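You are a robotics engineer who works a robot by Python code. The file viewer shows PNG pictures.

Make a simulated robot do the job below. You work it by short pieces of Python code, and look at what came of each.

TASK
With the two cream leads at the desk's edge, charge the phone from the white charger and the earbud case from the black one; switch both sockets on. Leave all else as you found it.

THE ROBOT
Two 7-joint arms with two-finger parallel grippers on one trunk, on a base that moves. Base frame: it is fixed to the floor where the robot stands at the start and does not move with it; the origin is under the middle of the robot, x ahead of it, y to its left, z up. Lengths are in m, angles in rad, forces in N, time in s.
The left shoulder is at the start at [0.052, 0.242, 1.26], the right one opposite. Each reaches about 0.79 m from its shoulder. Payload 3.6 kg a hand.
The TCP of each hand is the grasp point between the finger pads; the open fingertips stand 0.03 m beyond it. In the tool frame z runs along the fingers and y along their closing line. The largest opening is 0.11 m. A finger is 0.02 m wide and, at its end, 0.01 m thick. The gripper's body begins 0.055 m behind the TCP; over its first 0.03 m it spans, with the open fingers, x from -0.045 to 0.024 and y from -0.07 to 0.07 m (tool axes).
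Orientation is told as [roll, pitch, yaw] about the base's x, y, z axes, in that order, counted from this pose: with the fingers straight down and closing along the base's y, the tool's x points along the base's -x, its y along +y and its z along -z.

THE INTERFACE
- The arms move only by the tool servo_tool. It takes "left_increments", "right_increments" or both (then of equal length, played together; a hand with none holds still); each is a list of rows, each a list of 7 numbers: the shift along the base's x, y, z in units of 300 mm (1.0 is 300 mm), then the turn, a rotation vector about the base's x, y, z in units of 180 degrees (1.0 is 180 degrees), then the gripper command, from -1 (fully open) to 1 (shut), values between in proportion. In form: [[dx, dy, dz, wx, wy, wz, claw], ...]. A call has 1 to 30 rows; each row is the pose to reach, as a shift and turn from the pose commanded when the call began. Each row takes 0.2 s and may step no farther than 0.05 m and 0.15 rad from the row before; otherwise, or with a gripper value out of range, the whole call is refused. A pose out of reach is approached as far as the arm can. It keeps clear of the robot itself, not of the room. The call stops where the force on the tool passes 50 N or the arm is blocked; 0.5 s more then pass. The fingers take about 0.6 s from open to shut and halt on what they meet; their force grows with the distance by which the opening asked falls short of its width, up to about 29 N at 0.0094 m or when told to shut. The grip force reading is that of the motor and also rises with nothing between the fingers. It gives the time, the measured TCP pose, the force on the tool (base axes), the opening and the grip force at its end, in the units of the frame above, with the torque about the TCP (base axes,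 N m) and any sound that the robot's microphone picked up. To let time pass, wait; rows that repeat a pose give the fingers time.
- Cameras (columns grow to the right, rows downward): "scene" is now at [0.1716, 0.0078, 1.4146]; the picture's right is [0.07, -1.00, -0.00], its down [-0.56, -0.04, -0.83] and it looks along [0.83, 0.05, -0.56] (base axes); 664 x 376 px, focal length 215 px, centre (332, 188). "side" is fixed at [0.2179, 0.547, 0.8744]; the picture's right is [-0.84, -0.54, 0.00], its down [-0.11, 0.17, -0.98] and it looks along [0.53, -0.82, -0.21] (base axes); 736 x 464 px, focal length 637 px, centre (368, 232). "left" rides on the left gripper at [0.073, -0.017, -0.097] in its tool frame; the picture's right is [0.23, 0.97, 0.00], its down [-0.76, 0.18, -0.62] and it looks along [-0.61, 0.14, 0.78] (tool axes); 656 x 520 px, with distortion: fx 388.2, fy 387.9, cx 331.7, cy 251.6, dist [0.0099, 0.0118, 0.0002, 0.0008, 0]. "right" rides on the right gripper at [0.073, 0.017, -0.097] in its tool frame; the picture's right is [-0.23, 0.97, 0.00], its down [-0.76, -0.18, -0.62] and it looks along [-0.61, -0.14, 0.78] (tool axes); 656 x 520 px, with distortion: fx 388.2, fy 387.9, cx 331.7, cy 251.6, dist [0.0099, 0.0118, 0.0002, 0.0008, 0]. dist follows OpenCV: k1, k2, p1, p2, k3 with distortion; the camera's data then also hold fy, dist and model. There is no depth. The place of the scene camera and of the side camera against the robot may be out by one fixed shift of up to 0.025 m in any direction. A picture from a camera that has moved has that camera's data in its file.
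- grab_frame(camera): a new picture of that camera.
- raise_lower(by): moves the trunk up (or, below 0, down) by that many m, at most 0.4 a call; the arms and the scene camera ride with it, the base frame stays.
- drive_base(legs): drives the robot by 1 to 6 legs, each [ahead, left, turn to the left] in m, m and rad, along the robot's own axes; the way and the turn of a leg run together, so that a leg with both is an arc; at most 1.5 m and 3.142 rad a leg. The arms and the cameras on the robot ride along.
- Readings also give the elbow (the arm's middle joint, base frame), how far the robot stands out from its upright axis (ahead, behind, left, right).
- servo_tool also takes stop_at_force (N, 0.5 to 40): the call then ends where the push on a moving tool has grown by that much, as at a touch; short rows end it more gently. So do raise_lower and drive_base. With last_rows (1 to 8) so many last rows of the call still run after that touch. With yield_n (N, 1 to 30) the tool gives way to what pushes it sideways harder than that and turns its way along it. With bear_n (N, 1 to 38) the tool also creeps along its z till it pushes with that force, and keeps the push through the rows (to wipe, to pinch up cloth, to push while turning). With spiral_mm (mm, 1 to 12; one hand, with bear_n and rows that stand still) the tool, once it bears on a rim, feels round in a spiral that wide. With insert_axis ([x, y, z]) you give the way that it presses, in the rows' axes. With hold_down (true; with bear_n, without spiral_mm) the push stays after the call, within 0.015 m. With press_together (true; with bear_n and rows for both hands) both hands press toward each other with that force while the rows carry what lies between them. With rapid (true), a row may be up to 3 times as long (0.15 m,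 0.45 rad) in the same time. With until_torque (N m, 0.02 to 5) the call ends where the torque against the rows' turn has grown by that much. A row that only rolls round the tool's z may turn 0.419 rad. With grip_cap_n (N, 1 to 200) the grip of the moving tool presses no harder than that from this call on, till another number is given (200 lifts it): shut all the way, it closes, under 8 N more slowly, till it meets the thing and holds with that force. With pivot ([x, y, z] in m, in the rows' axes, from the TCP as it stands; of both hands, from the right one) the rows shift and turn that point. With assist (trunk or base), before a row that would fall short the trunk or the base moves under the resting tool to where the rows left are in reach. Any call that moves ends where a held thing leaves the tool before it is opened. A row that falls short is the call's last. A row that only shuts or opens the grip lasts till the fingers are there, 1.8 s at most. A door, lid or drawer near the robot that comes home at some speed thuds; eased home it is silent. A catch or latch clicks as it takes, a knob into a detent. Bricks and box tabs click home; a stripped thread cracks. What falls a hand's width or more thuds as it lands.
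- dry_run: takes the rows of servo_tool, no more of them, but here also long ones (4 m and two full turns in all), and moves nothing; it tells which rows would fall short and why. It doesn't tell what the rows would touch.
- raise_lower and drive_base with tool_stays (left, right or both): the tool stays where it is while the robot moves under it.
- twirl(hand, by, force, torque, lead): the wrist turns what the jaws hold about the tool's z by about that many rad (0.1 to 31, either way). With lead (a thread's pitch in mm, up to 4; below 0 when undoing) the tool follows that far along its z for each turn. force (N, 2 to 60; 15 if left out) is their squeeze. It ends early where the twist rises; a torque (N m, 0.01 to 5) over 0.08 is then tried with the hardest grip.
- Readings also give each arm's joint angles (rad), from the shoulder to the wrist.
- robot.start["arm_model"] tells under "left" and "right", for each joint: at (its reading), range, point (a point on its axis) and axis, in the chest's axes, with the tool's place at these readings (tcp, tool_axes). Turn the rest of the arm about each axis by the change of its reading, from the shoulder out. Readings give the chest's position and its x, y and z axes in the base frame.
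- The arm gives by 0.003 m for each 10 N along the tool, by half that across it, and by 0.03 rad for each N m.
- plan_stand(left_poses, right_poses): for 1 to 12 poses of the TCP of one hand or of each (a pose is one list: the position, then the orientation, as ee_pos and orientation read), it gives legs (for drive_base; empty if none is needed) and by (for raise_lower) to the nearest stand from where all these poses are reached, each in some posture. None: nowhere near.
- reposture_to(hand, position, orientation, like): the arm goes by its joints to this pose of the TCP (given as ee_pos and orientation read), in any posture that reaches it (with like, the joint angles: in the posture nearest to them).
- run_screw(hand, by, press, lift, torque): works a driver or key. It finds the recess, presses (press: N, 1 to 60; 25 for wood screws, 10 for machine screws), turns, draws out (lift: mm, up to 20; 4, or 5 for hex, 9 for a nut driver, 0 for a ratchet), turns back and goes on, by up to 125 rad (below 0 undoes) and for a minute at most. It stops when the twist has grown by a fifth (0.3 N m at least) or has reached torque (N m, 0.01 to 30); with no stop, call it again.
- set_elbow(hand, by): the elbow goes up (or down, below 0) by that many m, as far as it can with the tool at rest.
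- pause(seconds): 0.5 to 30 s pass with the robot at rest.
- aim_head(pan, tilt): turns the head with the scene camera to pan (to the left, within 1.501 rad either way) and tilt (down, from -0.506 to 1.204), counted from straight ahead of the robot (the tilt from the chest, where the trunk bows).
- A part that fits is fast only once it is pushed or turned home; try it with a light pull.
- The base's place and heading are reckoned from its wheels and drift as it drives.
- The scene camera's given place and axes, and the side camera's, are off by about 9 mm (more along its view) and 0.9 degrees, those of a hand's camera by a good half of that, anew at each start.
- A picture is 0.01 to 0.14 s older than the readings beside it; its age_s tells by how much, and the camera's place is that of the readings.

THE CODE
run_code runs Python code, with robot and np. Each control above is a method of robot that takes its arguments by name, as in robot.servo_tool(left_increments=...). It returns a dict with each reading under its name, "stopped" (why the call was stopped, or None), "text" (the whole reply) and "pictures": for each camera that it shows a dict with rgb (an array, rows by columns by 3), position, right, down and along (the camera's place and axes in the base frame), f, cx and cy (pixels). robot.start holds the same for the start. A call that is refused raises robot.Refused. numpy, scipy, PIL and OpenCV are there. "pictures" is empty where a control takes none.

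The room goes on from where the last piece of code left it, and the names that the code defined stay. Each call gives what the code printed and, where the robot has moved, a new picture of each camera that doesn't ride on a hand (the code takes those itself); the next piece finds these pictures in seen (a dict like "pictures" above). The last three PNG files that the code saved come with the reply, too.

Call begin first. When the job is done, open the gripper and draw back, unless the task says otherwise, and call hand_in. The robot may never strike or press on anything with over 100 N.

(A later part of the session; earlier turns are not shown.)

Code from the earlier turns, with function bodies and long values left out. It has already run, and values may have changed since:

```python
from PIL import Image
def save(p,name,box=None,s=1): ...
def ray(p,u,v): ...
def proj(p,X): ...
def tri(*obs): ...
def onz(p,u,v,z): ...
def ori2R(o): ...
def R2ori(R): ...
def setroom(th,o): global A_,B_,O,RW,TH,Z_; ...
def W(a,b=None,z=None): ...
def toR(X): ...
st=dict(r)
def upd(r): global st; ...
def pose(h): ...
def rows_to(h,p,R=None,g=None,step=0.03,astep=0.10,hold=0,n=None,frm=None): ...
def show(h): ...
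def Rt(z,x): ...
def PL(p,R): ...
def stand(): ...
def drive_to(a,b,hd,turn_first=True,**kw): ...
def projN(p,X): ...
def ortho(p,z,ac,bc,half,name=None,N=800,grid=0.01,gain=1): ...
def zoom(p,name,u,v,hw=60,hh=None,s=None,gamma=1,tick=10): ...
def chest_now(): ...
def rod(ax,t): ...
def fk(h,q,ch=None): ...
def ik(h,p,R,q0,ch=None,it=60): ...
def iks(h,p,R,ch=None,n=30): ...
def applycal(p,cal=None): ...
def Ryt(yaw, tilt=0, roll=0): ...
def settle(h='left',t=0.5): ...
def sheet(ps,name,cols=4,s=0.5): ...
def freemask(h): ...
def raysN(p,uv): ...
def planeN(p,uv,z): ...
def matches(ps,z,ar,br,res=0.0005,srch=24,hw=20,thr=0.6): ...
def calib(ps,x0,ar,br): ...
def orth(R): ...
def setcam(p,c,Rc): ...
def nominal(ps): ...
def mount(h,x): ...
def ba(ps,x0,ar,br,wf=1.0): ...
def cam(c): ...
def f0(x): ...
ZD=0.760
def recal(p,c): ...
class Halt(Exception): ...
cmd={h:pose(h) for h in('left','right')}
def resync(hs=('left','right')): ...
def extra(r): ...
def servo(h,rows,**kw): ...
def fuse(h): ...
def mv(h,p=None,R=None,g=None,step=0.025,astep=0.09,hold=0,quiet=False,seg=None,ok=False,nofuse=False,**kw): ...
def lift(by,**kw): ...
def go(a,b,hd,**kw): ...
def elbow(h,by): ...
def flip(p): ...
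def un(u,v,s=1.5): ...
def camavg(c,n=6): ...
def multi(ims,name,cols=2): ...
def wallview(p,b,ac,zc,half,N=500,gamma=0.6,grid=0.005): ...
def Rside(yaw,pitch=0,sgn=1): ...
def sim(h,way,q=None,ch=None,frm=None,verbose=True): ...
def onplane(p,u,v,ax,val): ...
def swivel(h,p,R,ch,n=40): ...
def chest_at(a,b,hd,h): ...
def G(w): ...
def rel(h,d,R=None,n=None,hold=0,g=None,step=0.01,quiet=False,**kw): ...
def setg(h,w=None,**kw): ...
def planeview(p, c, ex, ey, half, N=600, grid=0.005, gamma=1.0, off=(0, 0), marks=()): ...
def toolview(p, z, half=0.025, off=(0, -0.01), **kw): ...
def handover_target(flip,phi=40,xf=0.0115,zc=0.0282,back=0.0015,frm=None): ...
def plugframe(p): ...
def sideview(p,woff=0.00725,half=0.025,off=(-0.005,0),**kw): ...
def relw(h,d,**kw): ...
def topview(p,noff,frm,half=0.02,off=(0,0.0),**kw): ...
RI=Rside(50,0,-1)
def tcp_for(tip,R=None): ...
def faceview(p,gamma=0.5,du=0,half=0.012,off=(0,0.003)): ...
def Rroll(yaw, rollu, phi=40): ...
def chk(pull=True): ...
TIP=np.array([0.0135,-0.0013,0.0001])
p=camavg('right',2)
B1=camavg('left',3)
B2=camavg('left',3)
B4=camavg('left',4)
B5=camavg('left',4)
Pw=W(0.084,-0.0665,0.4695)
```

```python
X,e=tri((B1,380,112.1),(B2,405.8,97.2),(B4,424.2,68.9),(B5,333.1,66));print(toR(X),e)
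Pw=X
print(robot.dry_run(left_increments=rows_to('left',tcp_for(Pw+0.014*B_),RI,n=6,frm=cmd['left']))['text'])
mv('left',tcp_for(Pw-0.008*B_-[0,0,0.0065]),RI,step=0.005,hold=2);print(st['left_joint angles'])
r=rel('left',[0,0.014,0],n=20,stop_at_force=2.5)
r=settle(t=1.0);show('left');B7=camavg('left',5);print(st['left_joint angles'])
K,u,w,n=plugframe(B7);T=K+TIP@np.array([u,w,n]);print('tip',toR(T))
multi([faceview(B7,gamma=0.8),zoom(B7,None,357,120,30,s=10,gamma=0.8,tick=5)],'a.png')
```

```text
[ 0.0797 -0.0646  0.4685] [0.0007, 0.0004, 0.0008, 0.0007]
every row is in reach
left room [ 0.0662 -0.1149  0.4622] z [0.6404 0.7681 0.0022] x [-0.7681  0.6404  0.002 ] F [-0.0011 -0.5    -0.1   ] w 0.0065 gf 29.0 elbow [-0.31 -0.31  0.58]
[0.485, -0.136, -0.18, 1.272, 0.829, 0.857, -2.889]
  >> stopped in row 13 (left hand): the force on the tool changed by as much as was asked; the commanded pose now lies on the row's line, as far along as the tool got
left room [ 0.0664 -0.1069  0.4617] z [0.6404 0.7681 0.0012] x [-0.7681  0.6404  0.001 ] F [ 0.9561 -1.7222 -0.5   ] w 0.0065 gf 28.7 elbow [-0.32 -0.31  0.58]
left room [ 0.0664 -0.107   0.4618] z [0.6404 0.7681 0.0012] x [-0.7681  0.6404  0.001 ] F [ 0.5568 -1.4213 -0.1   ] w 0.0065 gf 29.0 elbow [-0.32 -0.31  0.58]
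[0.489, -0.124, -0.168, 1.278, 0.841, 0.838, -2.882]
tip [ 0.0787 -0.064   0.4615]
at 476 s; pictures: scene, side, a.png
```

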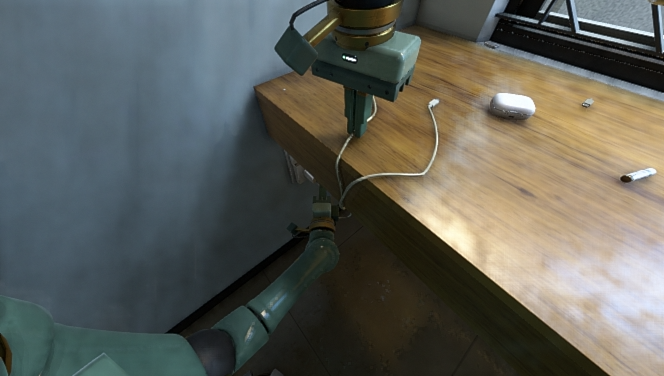

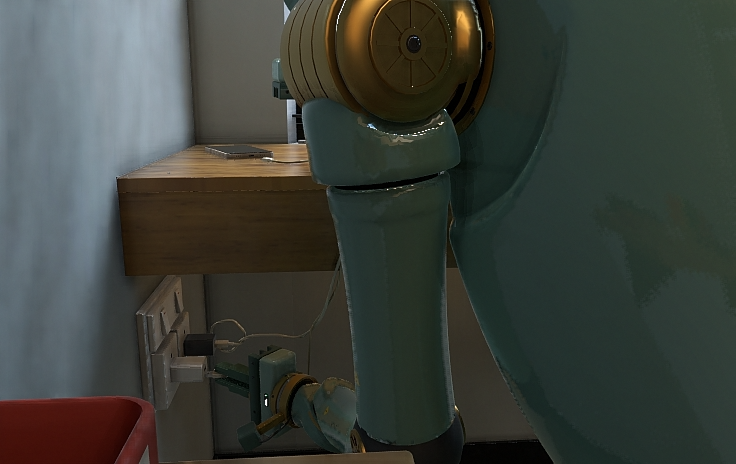

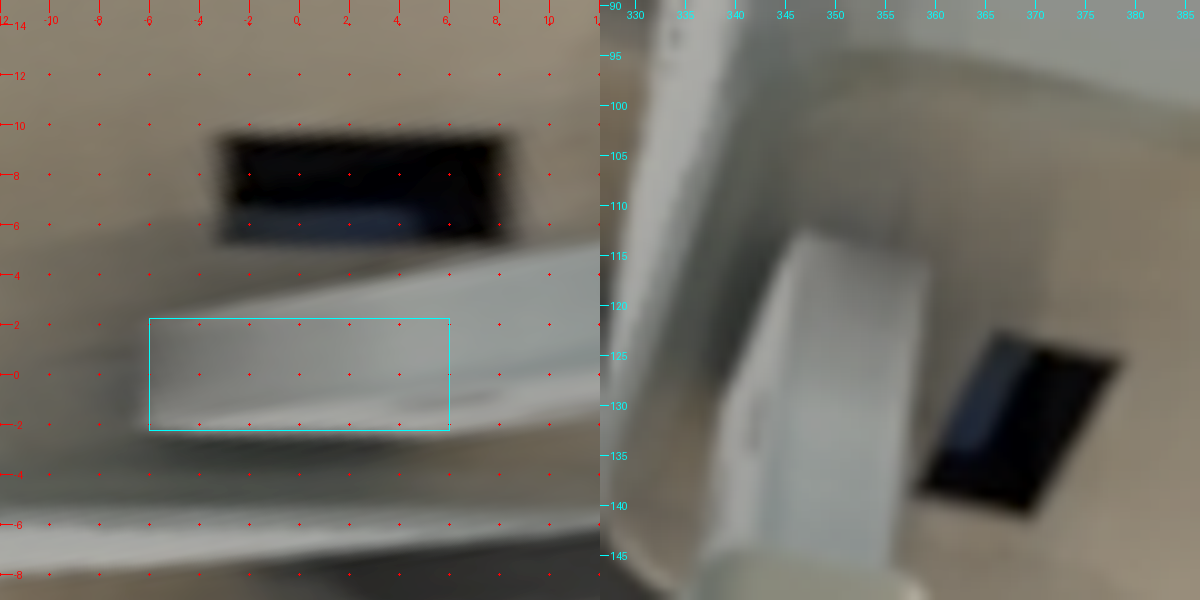

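```python
b_face=toR(pose('left')[0])[1]
rel('left',[0,-0.002,0],hold=1)
rel('left',[0.0031,0,0.0074],n=2,hold=3);B8=camavg('left',4)
r=rel('left',[0,0.008,0],n=16,stop_at_force=4)
r=settle(t=0.6);show('left');B9=camavg('left',4);print('depth',toR(pose('left')[0])[1]-b_face)
multi([zoom(p,None,352,120,30,s=10,gamma=0.8,tick=5) for p in (B8,B9)],'a.png')
```

```text
left room [ 0.0661 -0.1093  0.4631] z [0.6396 0.7687 0.0022] x [-0.7687  0.6396  0.003 ] F [0.5602 0.0787 0.    ] w 0.0065 gf 29.0 elbow [-0.32 -0.31  0.58]
left room [ 0.0698 -0.1084  0.4701] z [0.6396 0.7687 0.0022] x [-0.7687  0.6396  0.003 ] F [0.662  0.8785 0.6   ] w 0.0065 gf 29.6 elbow [-0.32 -0.31  0.58]
  >> stopped in row 10 (left hand): the force on the tool changed by as much as was asked; the commanded pose now lies on the row's line, as far along as the tool got
left room [ 0.0694 -0.1073  0.4705] z [0.6396 0.7687 0.0022] x [-0.7687  0.6396  0.003 ] F [-0.7672 -3.1783 -0.7   ] w 0.0065 gf 29.0 elbow [-0.31 -0.31  0.58]
left room [ 0.0695 -0.1073  0.4706] z [0.6396 0.7687 0.0022] x [-0.7687  0.6396  0.003 ] F [-0.905 -2.198 -0.4  ] w 0.0065 gf 28.8 elbow [-0.31 -0.31  0.58]
depth -0.0003470837464349119
at 481 s; pictures: scene, side, a.png
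```

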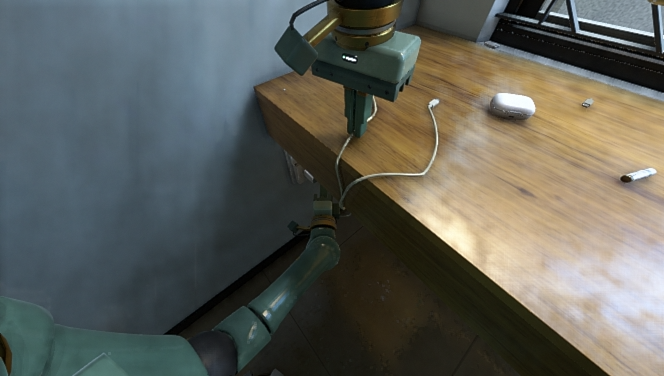

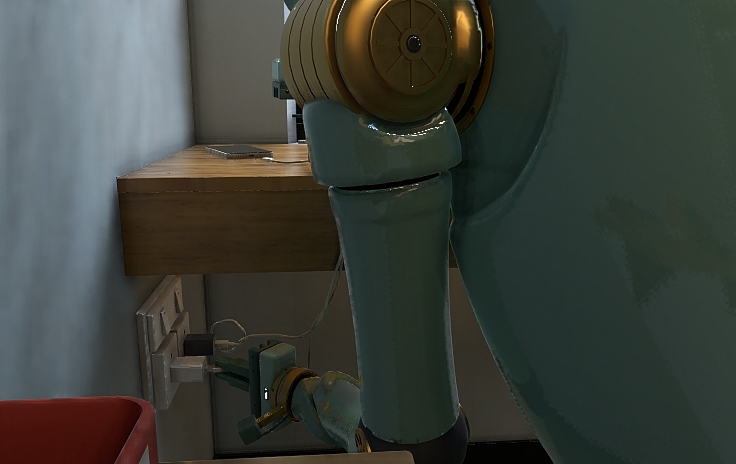

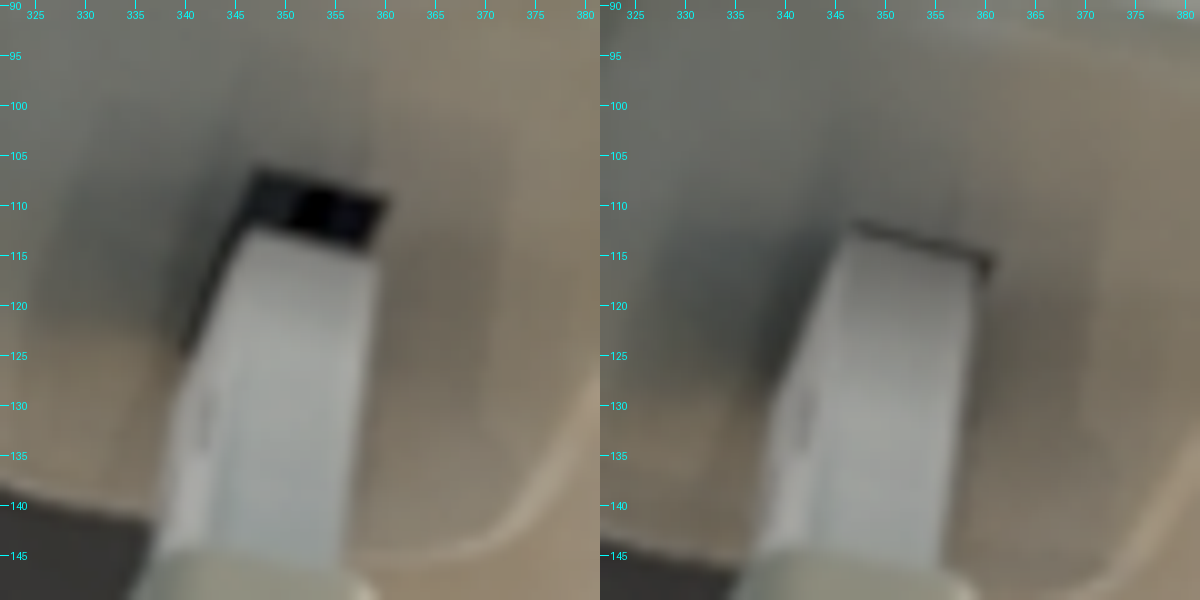

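```python
rel('left',[0,-0.0008,0],hold=1)
rel('left',[-0.0003,0,0.0003],n=1,hold=3);B8=camavg('left',4)
r=rel('left',[0,0.006,0],n=12,stop_at_force=4)
r=settle(t=0.6);show('left');B9=camavg('left',4);print('depth',toR(pose('left')[0])[1]-b_face)
multi([zoom(p,None,352,120,30,s=10,gamma=0.8,tick=5) for p in (B8,B9)],'a.png')
```

```text
left room [ 0.0691 -0.1077  0.4708] z [0.6396 0.7687 0.0022] x [-0.7687  0.6396  0.003 ] F [ 0.6794 -0.2615  0.6   ] w 0.0065 gf 29.3 elbow [-0.31 -0.31  0.58]
left room [ 0.0686 -0.1069  0.4711] z [0.6396 0.7687 0.0022] x [-0.7687  0.6396  0.003 ] F [-0.1423 -1.0197 -0.1   ] w 0.0065 gf 29.2 elbow [-0.31 -0.31  0.58]
left room [ 0.0697 -0.1035  0.4702] z [0.6411 0.7674 0.0022] x [-0.7674  0.6411  0.002 ] F [-0.5288 -3.8588  0.6   ] w 0.0065 gf 29.0 elbow [-0.31 -0.31  0.58]
left room [ 0.0696 -0.1034  0.4702] z [0.6411 0.7674 0.0022] x [-0.7674  0.6411  0.002 ] F [-0.0079 -3.5     0.2   ] w 0.0065 gf 28.3 elbow [-0.32 -0.31  0.58]
depth 0.003592724438966202
at 485 s; pictures: scene, side, a.png
```

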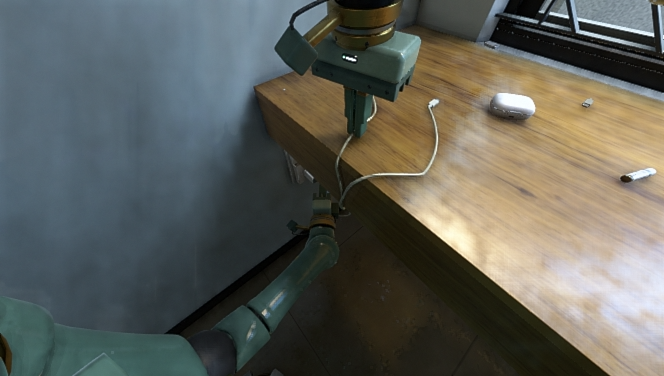

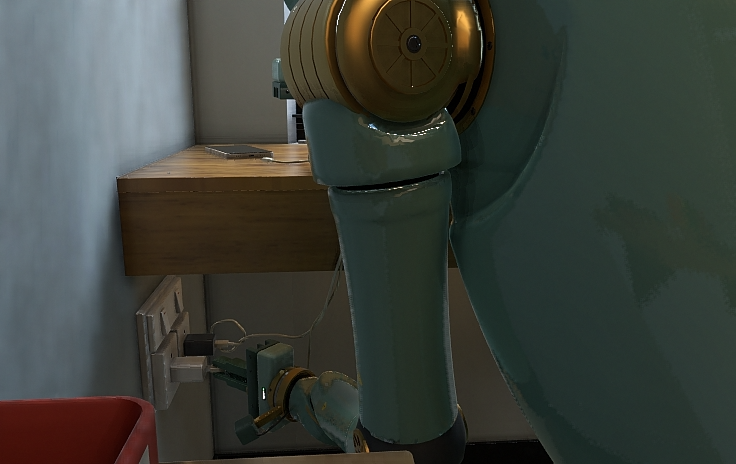

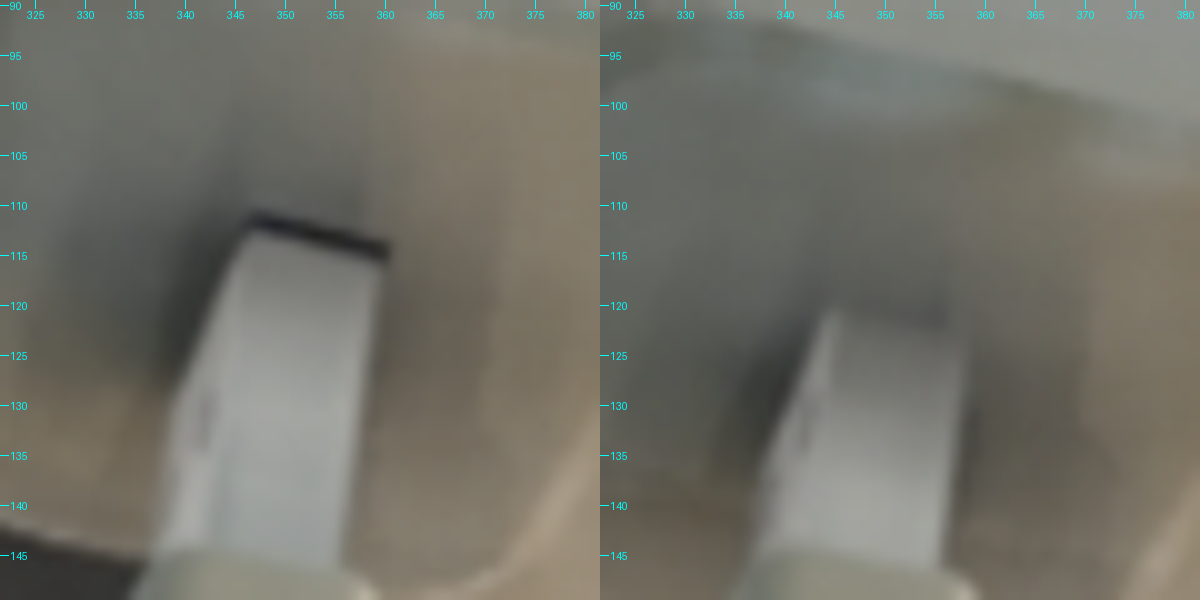

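```python
r=rel('left',[0,0.008,0],n=16,stop_at_force=16)
ps=[camavg('left',3)];snap='snap' in r['text']
for i in range(8):
    F=RW.T@st['left_wrist_force']
    if abs(F[1])>(15 if snap else 22): break
    r=rel('left',[0,0.001,0],n=2,hold=2);snap|='snap' in r['text']
ps.append(camavg('left',3));print('depth',toR(pose('left')[0])[1]-b_face,snap)
multi([zoom(p,None,352,135,30,s=10,gamma=0.8,tick=5) for p in ps],'a.png')
```

```text
left room [ 0.071  -0.0987  0.4686] z [0.6473 0.7623 0.0022] x [-0.7623  0.6472  0.005 ] F [ -0.0272 -12.      -0.4   ] w 0.0065 gf 29.2 elbow [-0.32 -0.31  0.57]
left room [ 0.0711 -0.0982  0.4684] z [0.6465 0.7629 0.0022] x [-0.7629  0.6465  0.003 ] F [ -1.6915 -13.8762   0.5   ] w 0.0065 gf 28.9 elbow [-0.32 -0.31  0.58]
  >> heard: snap
left room [ 0.0676 -0.0952  0.4697] z [0.6465 0.7629 0.0002] x [-0.7629  0.6465  0.003 ] F [  0.916  -10.5821   0.5   ] w 0.0065 gf 29.6 elbow [-0.32 -0.3   0.57]
left room [ 0.0697 -0.0946  0.4696] z [0.645  0.7642 0.0002] x [-0.7642  0.645   0.003 ] F [-0.4209 -9.1991  0.    ] w 0.0065 gf 28.7 elbow [-0.32 -0.3   0.57]
left room [ 0.0697 -0.0945  0.4692] z [0.6465 0.7629 0.0022] x [-0.7629  0.6465  0.003 ] F [  0.3918 -12.4409   0.6   ] w 0.0065 gf 29.1 elbow [-0.32 -0.3   0.58]
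left room [ 0.0696 -0.0944  0.4692] z [0.6465 0.7629 0.0022] x [-0.7629  0.6465  0.003 ] F [  0.1533 -11.7604   1.3   ] w 0.0065 gf 28.6 elbow [-0.32 -0.3   0.58]
left room [ 0.0695 -0.0943  0.4691] z [0.6473 0.7623 0.0012] x [-0.7623  0.6472  0.005 ] F [  0.165  -15.4004   1.5   ] w 0.0065 gf 28.8 elbow [-0.31 -0.3   0.58]
depth 0.01265288273864297 True
at 494 s; pictures: scene, side, a.png
```

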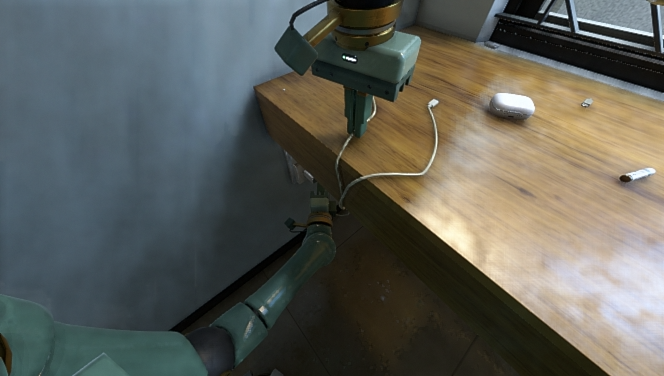

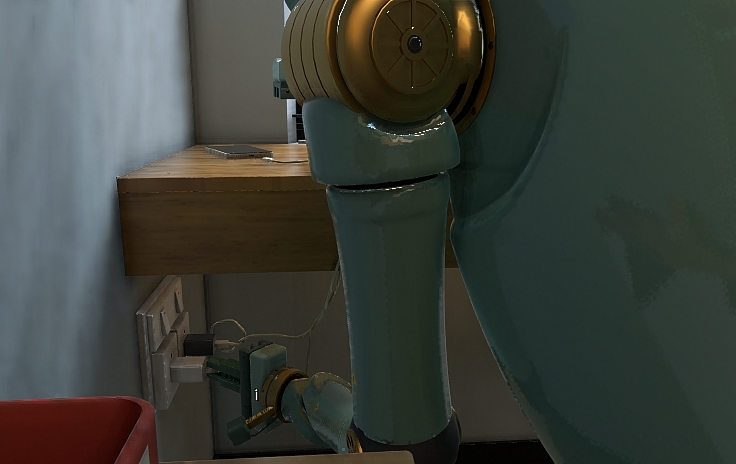

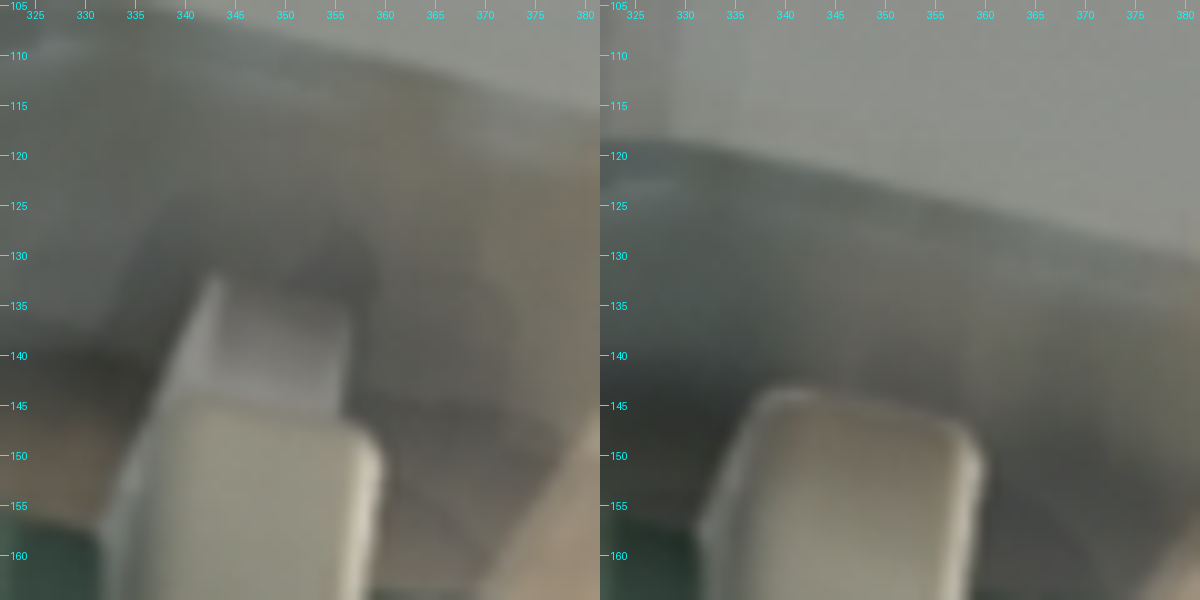

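```python
for i in range(10):
    F=RW.T@st['left_wrist_force']
    if F[1]>-1.0: break
    rel('left',[np.clip(F[0]*0.0001,-.0003,.0003),-0.0015 if F[1]<-6 else -0.0007,0],n=1,hold=2)
setg('left',0.028)
mv('left',cmd['left'][0]-0.04*RI[:,2],RI,step=0.008,stop_at_force=3);a=cam('left');s1=cam('side')
mv('left',W(-0.02,-0.15,0.455),Rside(45,0,-1),step=0.01,stop_at_force=3)
mv('left',W(-0.08,-0.17,0.455),Rside(38,0,-1),step=0.012,stop_at_force=3);settle();b=cam('left');s2=cam('side')
multi([Image.fromarray(np.rot90(p['rgb'])) for p in(a,b)],'a.png')
multi([Image.fromarray(p['rgb']).crop((130,280,330,464)).resize((700,644),Image.LANCZOS) for p in(s1,s2)],'b.png')
```

```text
left room [ 0.0695 -0.0942  0.4696] z [ 0.6473  0.7623 -0.0008] x [-0.7623  0.6473  0.003 ] F [  0.2298 -13.3206   0.    ] w 0.0065 gf 28.9 elbow [-0.32 -0.3   0.58]
left room [ 0.0696 -0.0943  0.4693] z [0.645  0.7642 0.0032] x [-0.7642  0.645   0.004 ] F [  0.2366 -10.3206   1.6   ] w 0.0065 gf 28.9 elbow [-0.31 -0.3   0.58]
left room [ 0.0697 -0.0943  0.4692] z [0.6427 0.7661 0.0032] x [-0.7661  0.6427  0.002 ] F [-0.4163 -7.1991  1.    ] w 0.0065 gf 28.7 elbow [-0.31 -0.3   0.57]
left room [ 0.0697 -0.0943  0.4697] z [0.6411 0.7674 0.0012] x [-0.7674  0.6411  0.    ] F [-0.0693 -4.0799  0.4   ] w 0.0065 gf 29.1 elbow [-0.31 -0.3   0.58]
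left room [ 0.0696 -0.0943  0.4695] z [0.6411 0.7674 0.0032] x [-0.7674  0.6411 -0.    ] F [ 0.7952 -2.1018 -0.3   ] w 0.0065 gf 28.6 elbow [-0.31 -0.3   0.58]
left room [ 0.0697 -0.0943  0.4695] z [0.6404 0.7681 0.0012] x [-0.7681  0.6404  0.001 ] F [-0.9224 -1.0579 -0.1   ] w 0.0065 gf 28.7 elbow [-0.31 -0.3   0.58]
left room [ 0.0697 -0.0944  0.4695] z [0.6404 0.7681 0.0012] x [-0.7681  0.6404  0.001 ] F [ 0.1238  1.6597 -0.6   ] w 0.0065 gf 28.7 elbow [-0.31 -0.3   0.58]
left room [ 0.0696 -0.0958  0.4703] z [0.6404 0.7681 0.0012] x [-0.7681  0.6404  0.001 ] F [-0.3819 -0.8391 -0.2   ] w 0.0285 gf 0.0 elbow [-0.32 -0.3   0.58]
left room [ 0.0441 -0.1265  0.4704] z [ 0.6442  0.7649 -0.0008] x [-0.7649  0.6442 -0.001 ] F [0.3009 0.3993 0.2   ] w 0.0285 gf 0.0 elbow [-0.34 -0.33  0.58]
left room [-0.0215 -0.1512  0.4557] z [ 0.7047  0.7095 -0.0008] x [-0.7095  0.7047 -0.001 ] F [-0.0787  0.5602 -0.2   ] w 0.0285 gf 0.1 elbow [-0.41 -0.33  0.58]
left room [-0.0817 -0.1701  0.4549] z [ 0.7889  0.6145 -0.0038] x [-0.6146  0.7889 -0.001 ] F [ 0.2188 -0.5405  1.3   ] w 0.0285 gf 0.1 elbow [-0.48 -0.31  0.6 ]
at 510 s; pictures: scene, side, a.png, b.png
```

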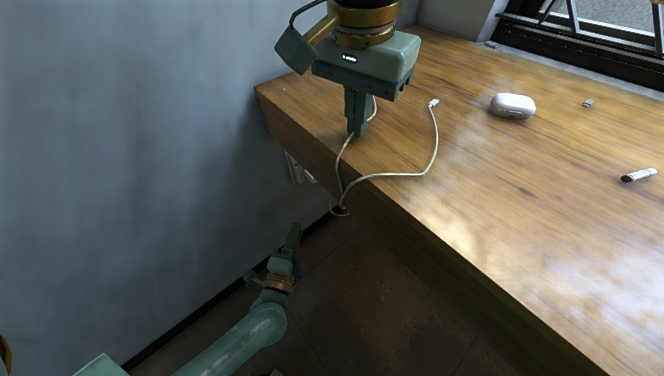

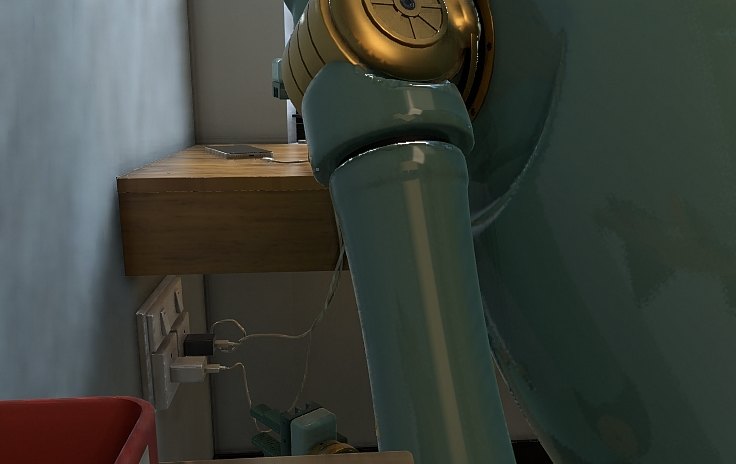

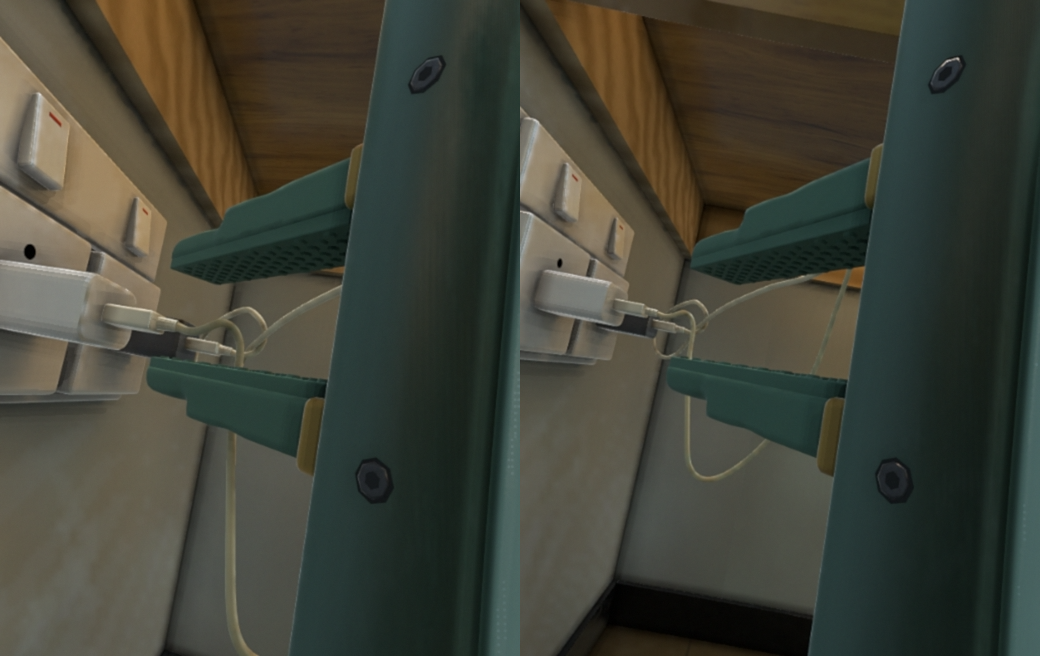

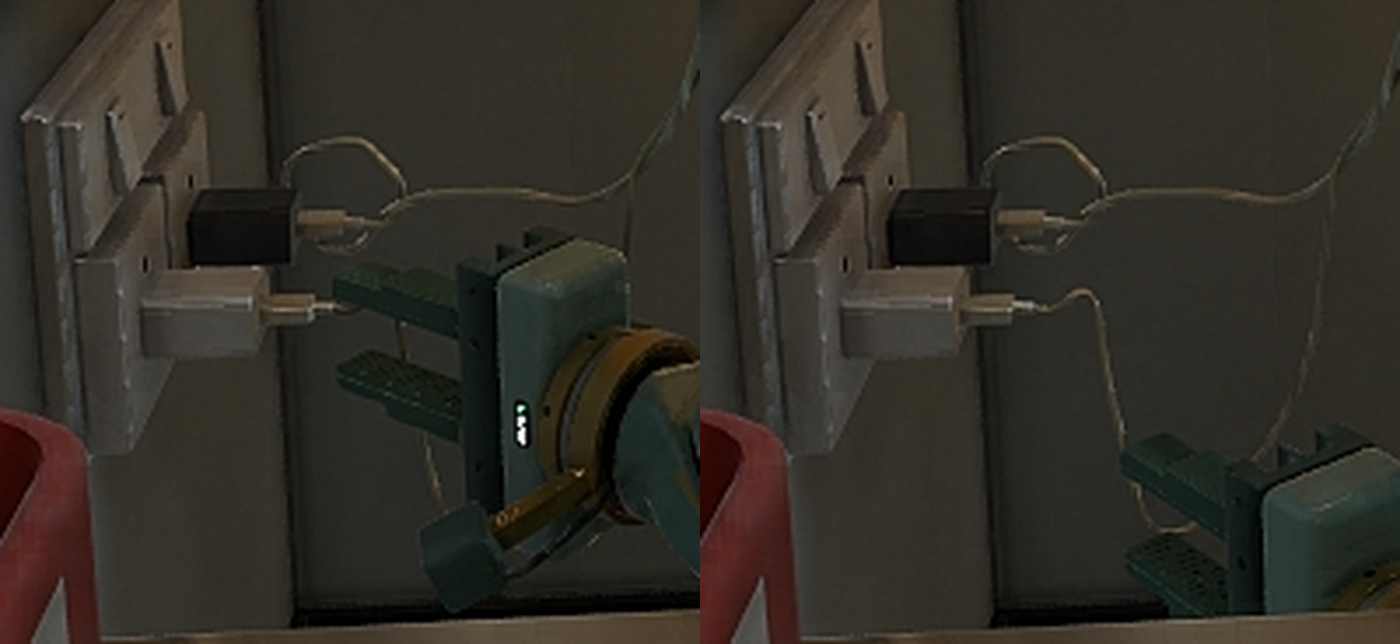

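```python
mv('left',W(-0.10,-0.2,0.45),Rside(18,-20,-1),step=0.015,astep=0.06);print(st['left_joint angles'])
mv('left',W(-0.13,-0.2,0.36),Ryt(15,35),step=0.015,astep=0.06);print(st['left_joint angles']);chk()
lift(0.085,tool_stays='right');chk()
lift(0.085,tool_stays='right');chk()
mv('right',W(0.075,-0.25,0.803),Ryt(20,6),step=0.005)
mv('right',W(0.105,-0.265,0.80),Ryt(30,6),step=0.005)
save(cam('right'),'a.png')
```

```text
left room [-0.1005 -0.1996  0.449 ] z [ 0.893   0.2894 -0.3446] x [-0.3096  0.9508 -0.004 ] F [-0.4016 -0.6991  0.5   ] w 0.0285 gf 0.1 elbow [-0.52 -0.35  0.63]
[-0.194, -0.003, -0.051, 1.974, 1.009, -0.079, -2.594]
left room [-0.1293 -0.1998  0.3604] z [ 0.5556  0.1495 -0.8179] x [-0.7887 -0.2166 -0.5753] F [ 0.2986 -0.6007  0.4   ] w 0.0285 gf 0.1 elbow [-0.48 -0.35  0.61]
[-0.068, -0.042, 0.012, 1.932, 0.354, -0.859, -0.04]
left room [-0.1294 -0.199   0.4443] z [ 0.5556  0.1495 -0.8179] x [-0.7887 -0.2166 -0.5753] F [0.2407 0.3195 0.4   ] w 0.0285 gf 0.1 elbow [-0.5  -0.32  0.68]
right room [ 0.0445 -0.2356  0.7983] z [ 0.0692  0.0197 -0.9974] x [-0.9628 -0.2603 -0.0719] F [-0.2025 -1.0995 -0.2   ] w 0.0016 gf 28.9 elbow [ 0.05 -0.53  1.01]
chest [-0.3044 -0.5171  0.9788] [-0.095, 0.668]
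left room [-0.1291 -0.1997  0.5303] z [ 0.5543  0.1448 -0.8196] x [-0.7908 -0.2155 -0.5729] F [-0.0405 -0.2199  0.    ] w 0.0285 gf 0.1 elbow [-0.5  -0.31  0.75]
right room [ 0.0456 -0.2344  0.7991] z [ 0.0692  0.0197 -0.9974] x [-0.9628 -0.2603 -0.0719] F [-0.0405 -0.2199  1.3   ] w 0.0016 gf 29.3 elbow [-0.01 -0.52  1.04]
chest [-0.3403 -0.5339  1.0631] [-0.18, 0.583]
right room [ 0.0736 -0.2511  0.8035] z [ 0.1009  0.0322 -0.9944] x [-0.9351 -0.3382 -0.1058] F [-0.2407 -0.3195  0.6   ] w 0.0016 gf 29.0 elbow [ 0.01 -0.54  1.05]
right room [ 0.1035 -0.2666  0.8014] z [ 0.0911  0.0539 -0.9944] x [-0.8605 -0.4984 -0.1058] F [-0.162  -0.8796  0.2   ] w 0.0016 gf 28.7 elbow [ 0.02 -0.55  1.04]
at 532 s; pictures: scene, side, a.png
```

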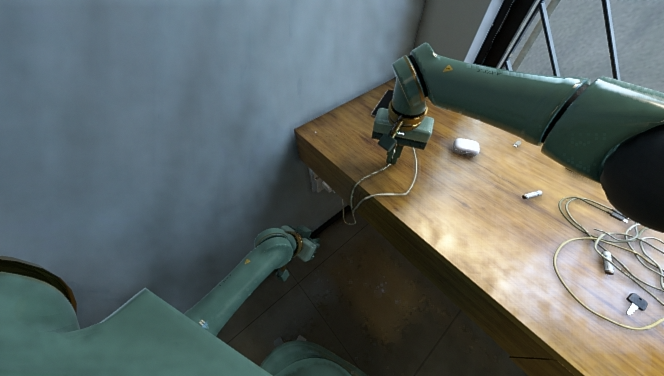

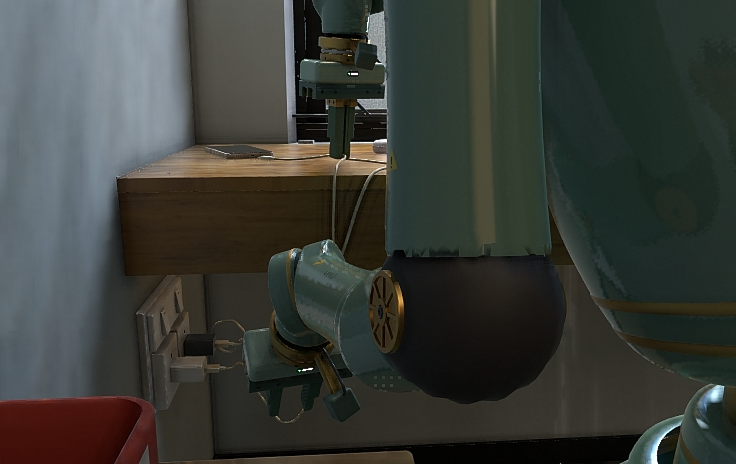

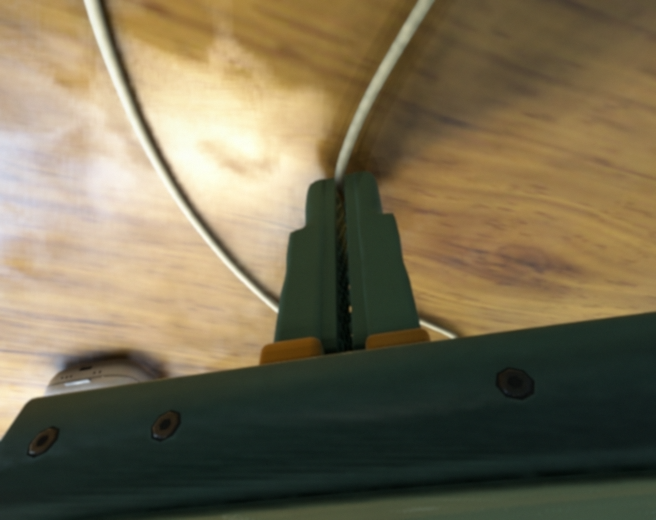

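```python
mv('right',W(0.105,-0.265,0.794),Ryt(30,2),step=0.004)
r=rel('right',[0,0,-0.007],n=7,stop_at_force=3)
rel('right',[0,0,0.0003],hold=1)
s0=cam('side');setg('right',0.006);settle(t=3);s1=cam('side')
df=np.abs(s0['rgb'].astype(int)-s1['rgb']).max(2)[250:464,200:360];print('moved px',(df>25).sum())
setg('right',0.025);settle(t=1)
mv('right',W(0.11,-0.27,0.83),Ryt(30,5),step=0.01,g=G(0.08))
mv('right',W(0.15,-0.26,0.84),Ryt(30,20),g=-1,hold=1);settle()
p=camavg('right',3);save(p,'a.png')
ortho(p,ZD+0.004,0.18,-0.22,0.1,'b.png',N=800,grid=0.01)
```

```text
right room [ 0.1042 -0.2646  0.7937] z [ 0.0326  0.0155 -0.9993] x [-0.8642 -0.5018 -0.036 ] F [-0.3577  1.0208  0.    ] w 0.0016 gf 29.0 elbow [ 0.01 -0.54  1.04]
  >> stopped in row 6 (right hand): the force on the tool changed by as much as was asked; the commanded pose now lies on the row's line, as far along as the tool got
right room [ 0.1053 -0.2649  0.7897] z [ 0.0336  0.0137 -0.9993] x [-0.8642 -0.5018 -0.036 ] F [-0.0023 -1.      1.4   ] w 0.0016 gf 29.5 elbow [ 0.01 -0.54  1.03]
right room [ 0.1053 -0.2648  0.7902] z [ 0.034   0.0152 -0.9993] x [-0.8632 -0.5035 -0.037 ] F [-0.2581  0.8206 -1.2   ] w 0.0016 gf 28.9 elbow [ 0.01 -0.54  1.03]
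right room [ 0.1063 -0.2658  0.7901] z [ 0.0326  0.0155 -0.9993] x [-0.8642 -0.5018 -0.036 ] F [ 0.2801  0.0394 -0.8   ] w 0.0057 gf 0.1 elbow [ 0.01 -0.54  1.03]
moved px 127
right room [ 0.1066 -0.266   0.7898] z [ 0.0326  0.0155 -0.9993] x [-0.8642 -0.5018 -0.036 ] F [-0.6991  0.4016  0.5   ] w 0.0246 gf 0.0 elbow [ 0.01 -0.54  1.03]
right room [ 0.111  -0.2727  0.8302] z [ 0.0682  0.0476 -0.9965] x [-0.8623 -0.4995 -0.0829] F [ 0.6007  0.2986 -0.6   ] w 0.0802 gf 0.1 elbow [ 0.03 -0.56  1.06]
right room [ 0.1491 -0.2595  0.841 ] z [ 0.2935  0.1792 -0.939 ] x [-0.814  -0.4682 -0.3438] F [-0.4387  0.581  -0.8   ] w 0.11 gf 0.1 elbow [ 0.04 -0.58  1.07]
at 544 s; pictures: scene, side, a.png, b.png
```

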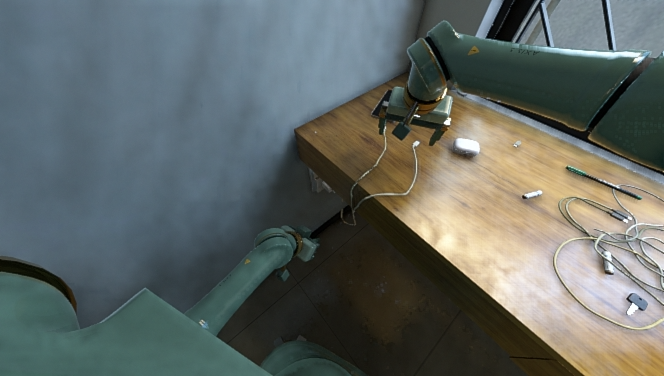

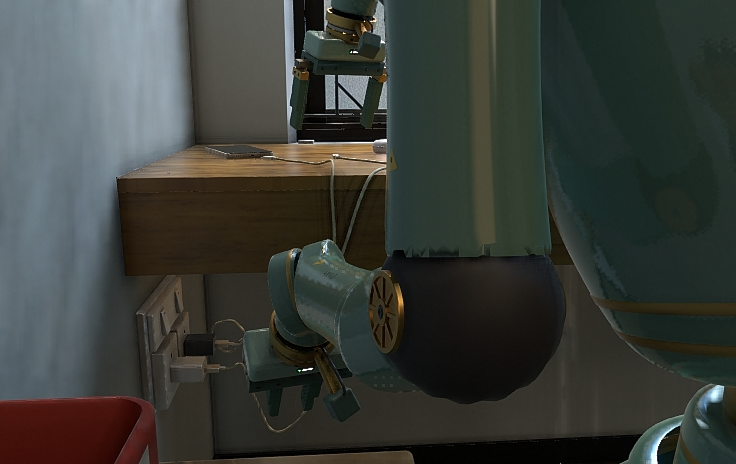

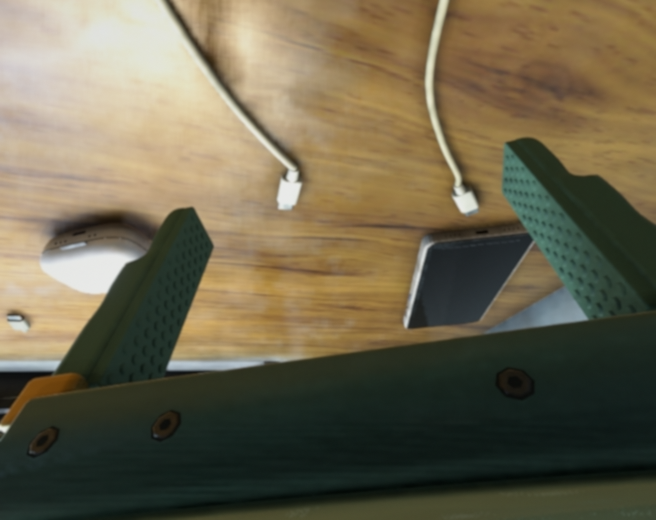

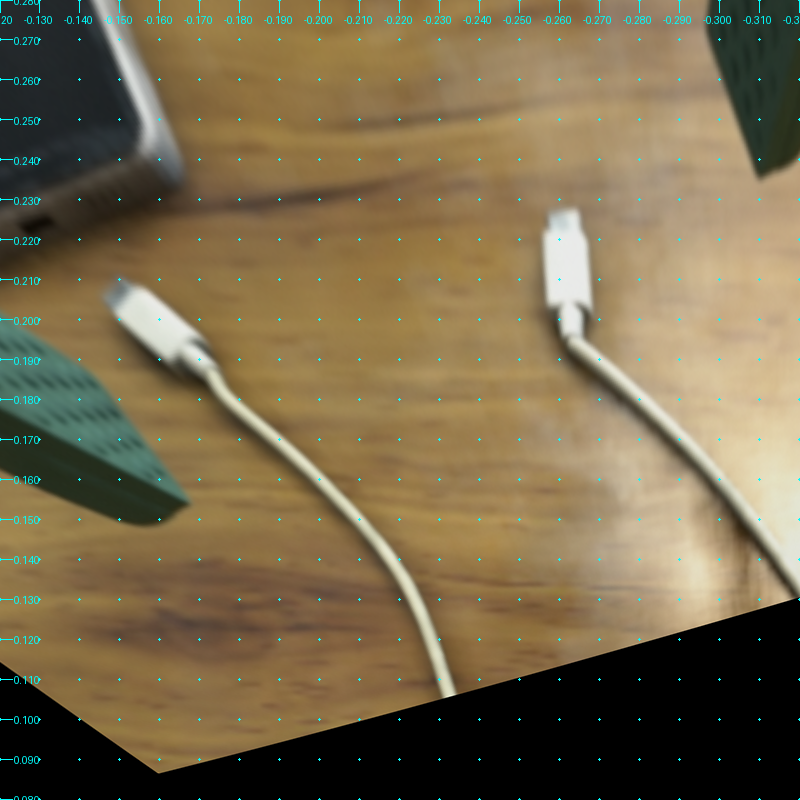

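```python
mv('right',W(0.10,-0.52,0.93),Ryt(10,10))
q=np.array(st['right_joint angles']);qf=q.copy();qf[4]+=np.pi;qf[5]*=-1;qf[6]+=np.pi
qf,e=ik('right',*pose('right'),qf);print(q,qf.round(2),e)
def rep(h,p,R,q0,ch,n=''):
    q,e=ik(h,p,R,q0,ch);pts=fk(h,q,ch)[2];print(n,h,round(e,3),q.round(2),'sh',toR(pts[1]).round(2),'el',toR(pts[3]).round(2),'wr',toR(pts[5]).round(2));return q
rep('right',W(0.197,-0.163,0.79),Ryt(48,0),qf,chest_at(-0.34,-0.53,42,-0.195),'pick')
qL=np.array([1.3,0.3,-0.9,1.2,1.7,-1.9,-1.0])
rep('left',W(0.305,-0.10,0.79),Ryt(-158,15),qL,chest_at(-0.24,-0.56,10,-0.195),'phone')
for sta in [(-0.24,-0.56,10),(-0.32,-0.58,12)]:
    ch=chest_at(*sta,-0.195)
    rep('left',W(0.21,-0.27,0.82),Ryt(-110,15),qL,ch,'work');rep('right',W(0.18,-0.355,0.82),Ryt(70,0),qf,ch,'work')
```

```text
right room [ 0.1002 -0.5171  0.9318] z [ 0.1744  0.0308 -0.9842] x [-0.9692 -0.1714 -0.1771] F [-0.2407 -0.3195 -0.2   ] w 0.11 gf 0.0 elbow [ 0.07 -0.81  1.14]
[ 2.213  0.707 -1.799  2.014 -2.039  1.752 -2.152] [ 2.13  0.71 -1.7   2.01  2.19 -1.85  2.11] 4.785608266416652e-05
pick right 0.0 [ 1.7   0.19 -1.58  0.99  2.01 -1.76  1.25] sh [-0.09 -0.63  1.06] el [ 0.16 -0.45  1.01] wr [ 0.2  -0.16  0.98]
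phone left 0.0 [ 1.41  0.55 -0.85  0.87  2.04 -2.47 -1.8 ] sh [-0.17 -0.3   1.06] el [ 0.06 -0.11  0.96] wr [ 0.35 -0.08  0.97]
work left 0.0 [ 1.22  0.8  -0.93  1.86  2.2  -2.16 -0.41] sh [-0.17 -0.3   1.06] el [-0.   -0.06  0.94] wr [ 0.23 -0.22  1.  ]
work right 0.0 [ 1.71 -0.17 -1.59  1.38  2.04 -1.89  1.11] sh [-0.08 -0.78  1.06] el [ 0.2  -0.64  1.02] wr [ 0.18 -0.36  1.01]
work left 0.0 [ 1.34  0.55 -0.92  1.41  2.16 -2.26 -0.6 ] sh [-0.26 -0.32  1.06] el [-0.04 -0.13  0.94] wr [ 0.23 -0.22  1.  ]
work right 0.0 [ 1.69 -0.22 -1.52  1.01  2.01 -1.9   0.83] sh [-0.16 -0.79  1.06] el [ 0.11 -0.64  1.02] wr [ 0.18 -0.36  1.01]
at 547 s; pictures: scene, side
```

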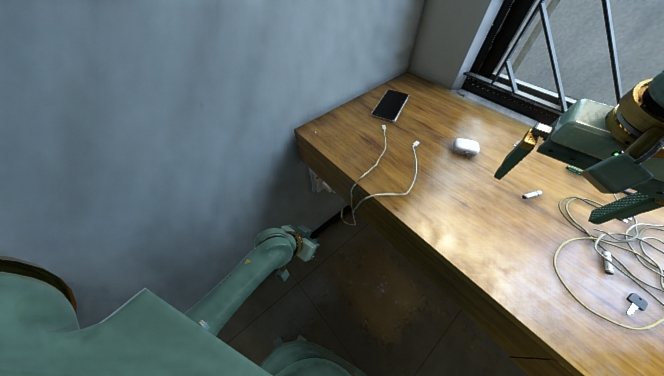

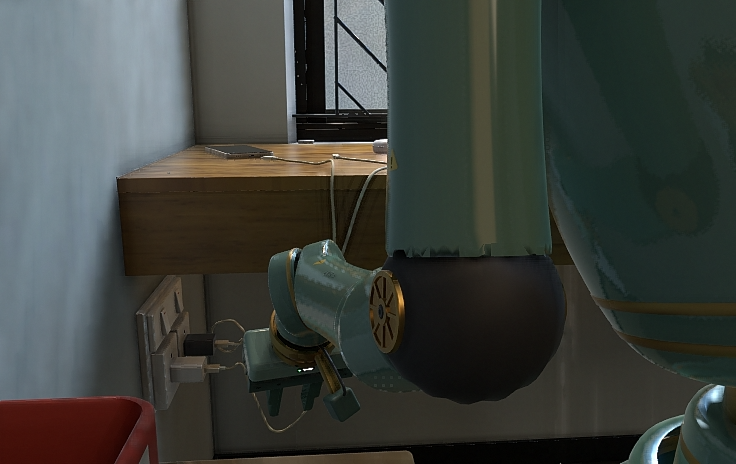

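```python
mv('right',W(0.16,-0.55,0.96),Ryt(20,10),g=G(0.03))
p,R=pose('right');qf,e=ik('right',p,R,qf);print(qf.round(2),e)
try:
    r=upd(robot.reposture_to(hand='right',position=[float(x) for x in p],orientation=[float(x) for x in R2ori(R)],like=[float(x) for x in qf]));extra(r);resync();show('right');print(st['right_joint angles'])
except robot.Refused as ex: print('refused',ex)
```

```text
right room [ 0.16   -0.551   0.9585] z [ 0.1567  0.0613 -0.9857] x [-0.9283 -0.3315 -0.1682] F [-0.2998  0.1007 -0.3   ] w 0.0304 gf 0.0 elbow [ 0.06 -0.84  1.15]
[ 2.1   0.82 -1.62  1.85  2.24 -1.92  1.72] 6.924496754800905e-07
right room [ 0.1601 -0.5505  0.958 ] z [ 0.1564  0.0652 -0.9855] x [-0.9285 -0.3306 -0.1692] F [-0.0602 -0.0799 -0.5   ] w 0.0304 gf 0.1 elbow [ 0.07 -0.84  1.12]
[2.124, 0.82, -1.646, 1.848, 2.239, -1.89, 1.709]
at 553 s; pictures: scene, side
```

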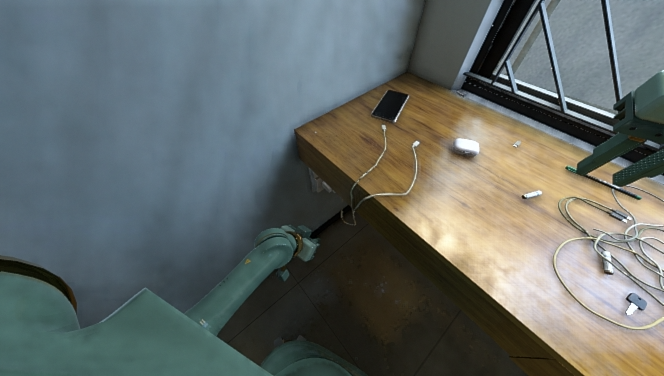

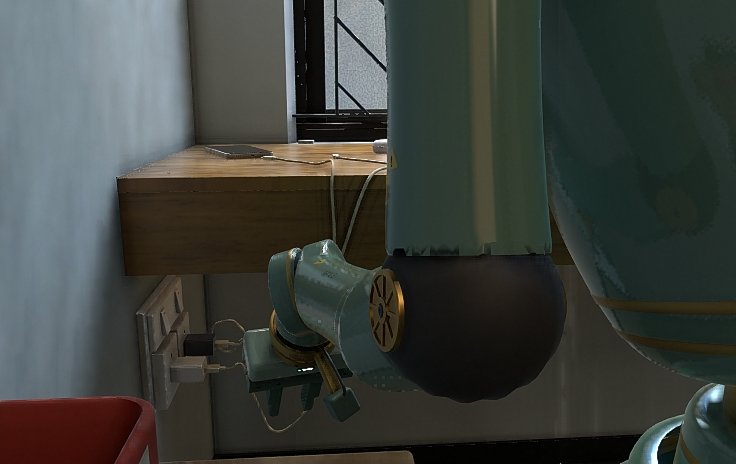

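```python
mv('left',W(-0.14,-0.2,0.44),Ryt(15,30))
mv('right',W(0.14,-0.50,0.90),Ryt(25,5))
go(-0.34,-0.53,42,turn_first=False,tool_stays='left')
mv('right',W(0.19,-0.17,0.85),Ryt(48,0))
mv('right',W(0.2,-0.16,0.812),Ryt(48,0),hold=2);settle();P1=camavg('right',4);print(st['right_joint angles'])
ortho(P1,ZD+0.0055,0.2,-0.16,0.035,'a.png',N=700,grid=0.005)
```

```text
left room [-0.1399 -0.1985  0.4402] z [ 0.4853  0.1286 -0.8648] x [-0.8342 -0.2282 -0.5021] F [ 1.     -0.0023  0.1   ] w 0.0285 gf 0.1 elbow [-0.47 -0.29  0.75]
right room [ 0.14   -0.4997  0.9   ] z [ 0.0814  0.0334 -0.9961] x [-0.9034 -0.4198 -0.0879] F [0.081  0.4398 0.6   ] w 0.0304 gf 0.1 elbow [ 0.08 -0.8   1.09]
None (array([-0.3393, -0.5308]), np.float64(42.171097672027436)) [0.592, 0.328, 0.313, 0.476]
left room [-0.1389 -0.1988  0.4404] z [ 0.4819  0.1313 -0.8663] x [-0.8372 -0.2227 -0.4995] F [-0.4167  1.4409  0.2   ] w 0.0285 gf 0.0 elbow [-0.47 -0.31  0.75]
right room [ 0.1813 -0.2857  0.901 ] z [ 0.0687  0.0596 -0.9959] x [-0.73   -0.6774 -0.0909] F [ 0.3391 -0.3808 -0.8   ] w 0.0304 gf 0.0 elbow [ 0.22 -0.59  1.09]
right room [ 0.1912 -0.1689  0.8507] z [-0.0049 -0.001  -1.    ] x [-0.6704 -0.742   0.004 ] F [-0.7188  0.5416 -0.1   ] w 0.0304 gf 0.1 elbow [ 0.17 -0.46  1.05]
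right room [ 0.2019 -0.1606  0.8101] z [ 0.0044 -0.004  -1.    ] x [-0.6712 -0.7413 -0.    ] F [-0.8993  0.302   0.1   ] w 0.0304 gf 0.1 elbow [ 0.16 -0.44  1.03]
[1.754, 0.188, -1.6, 0.993, 2.068, -1.785, 1.26]
at 564 s; pictures: scene, side, a.png
```

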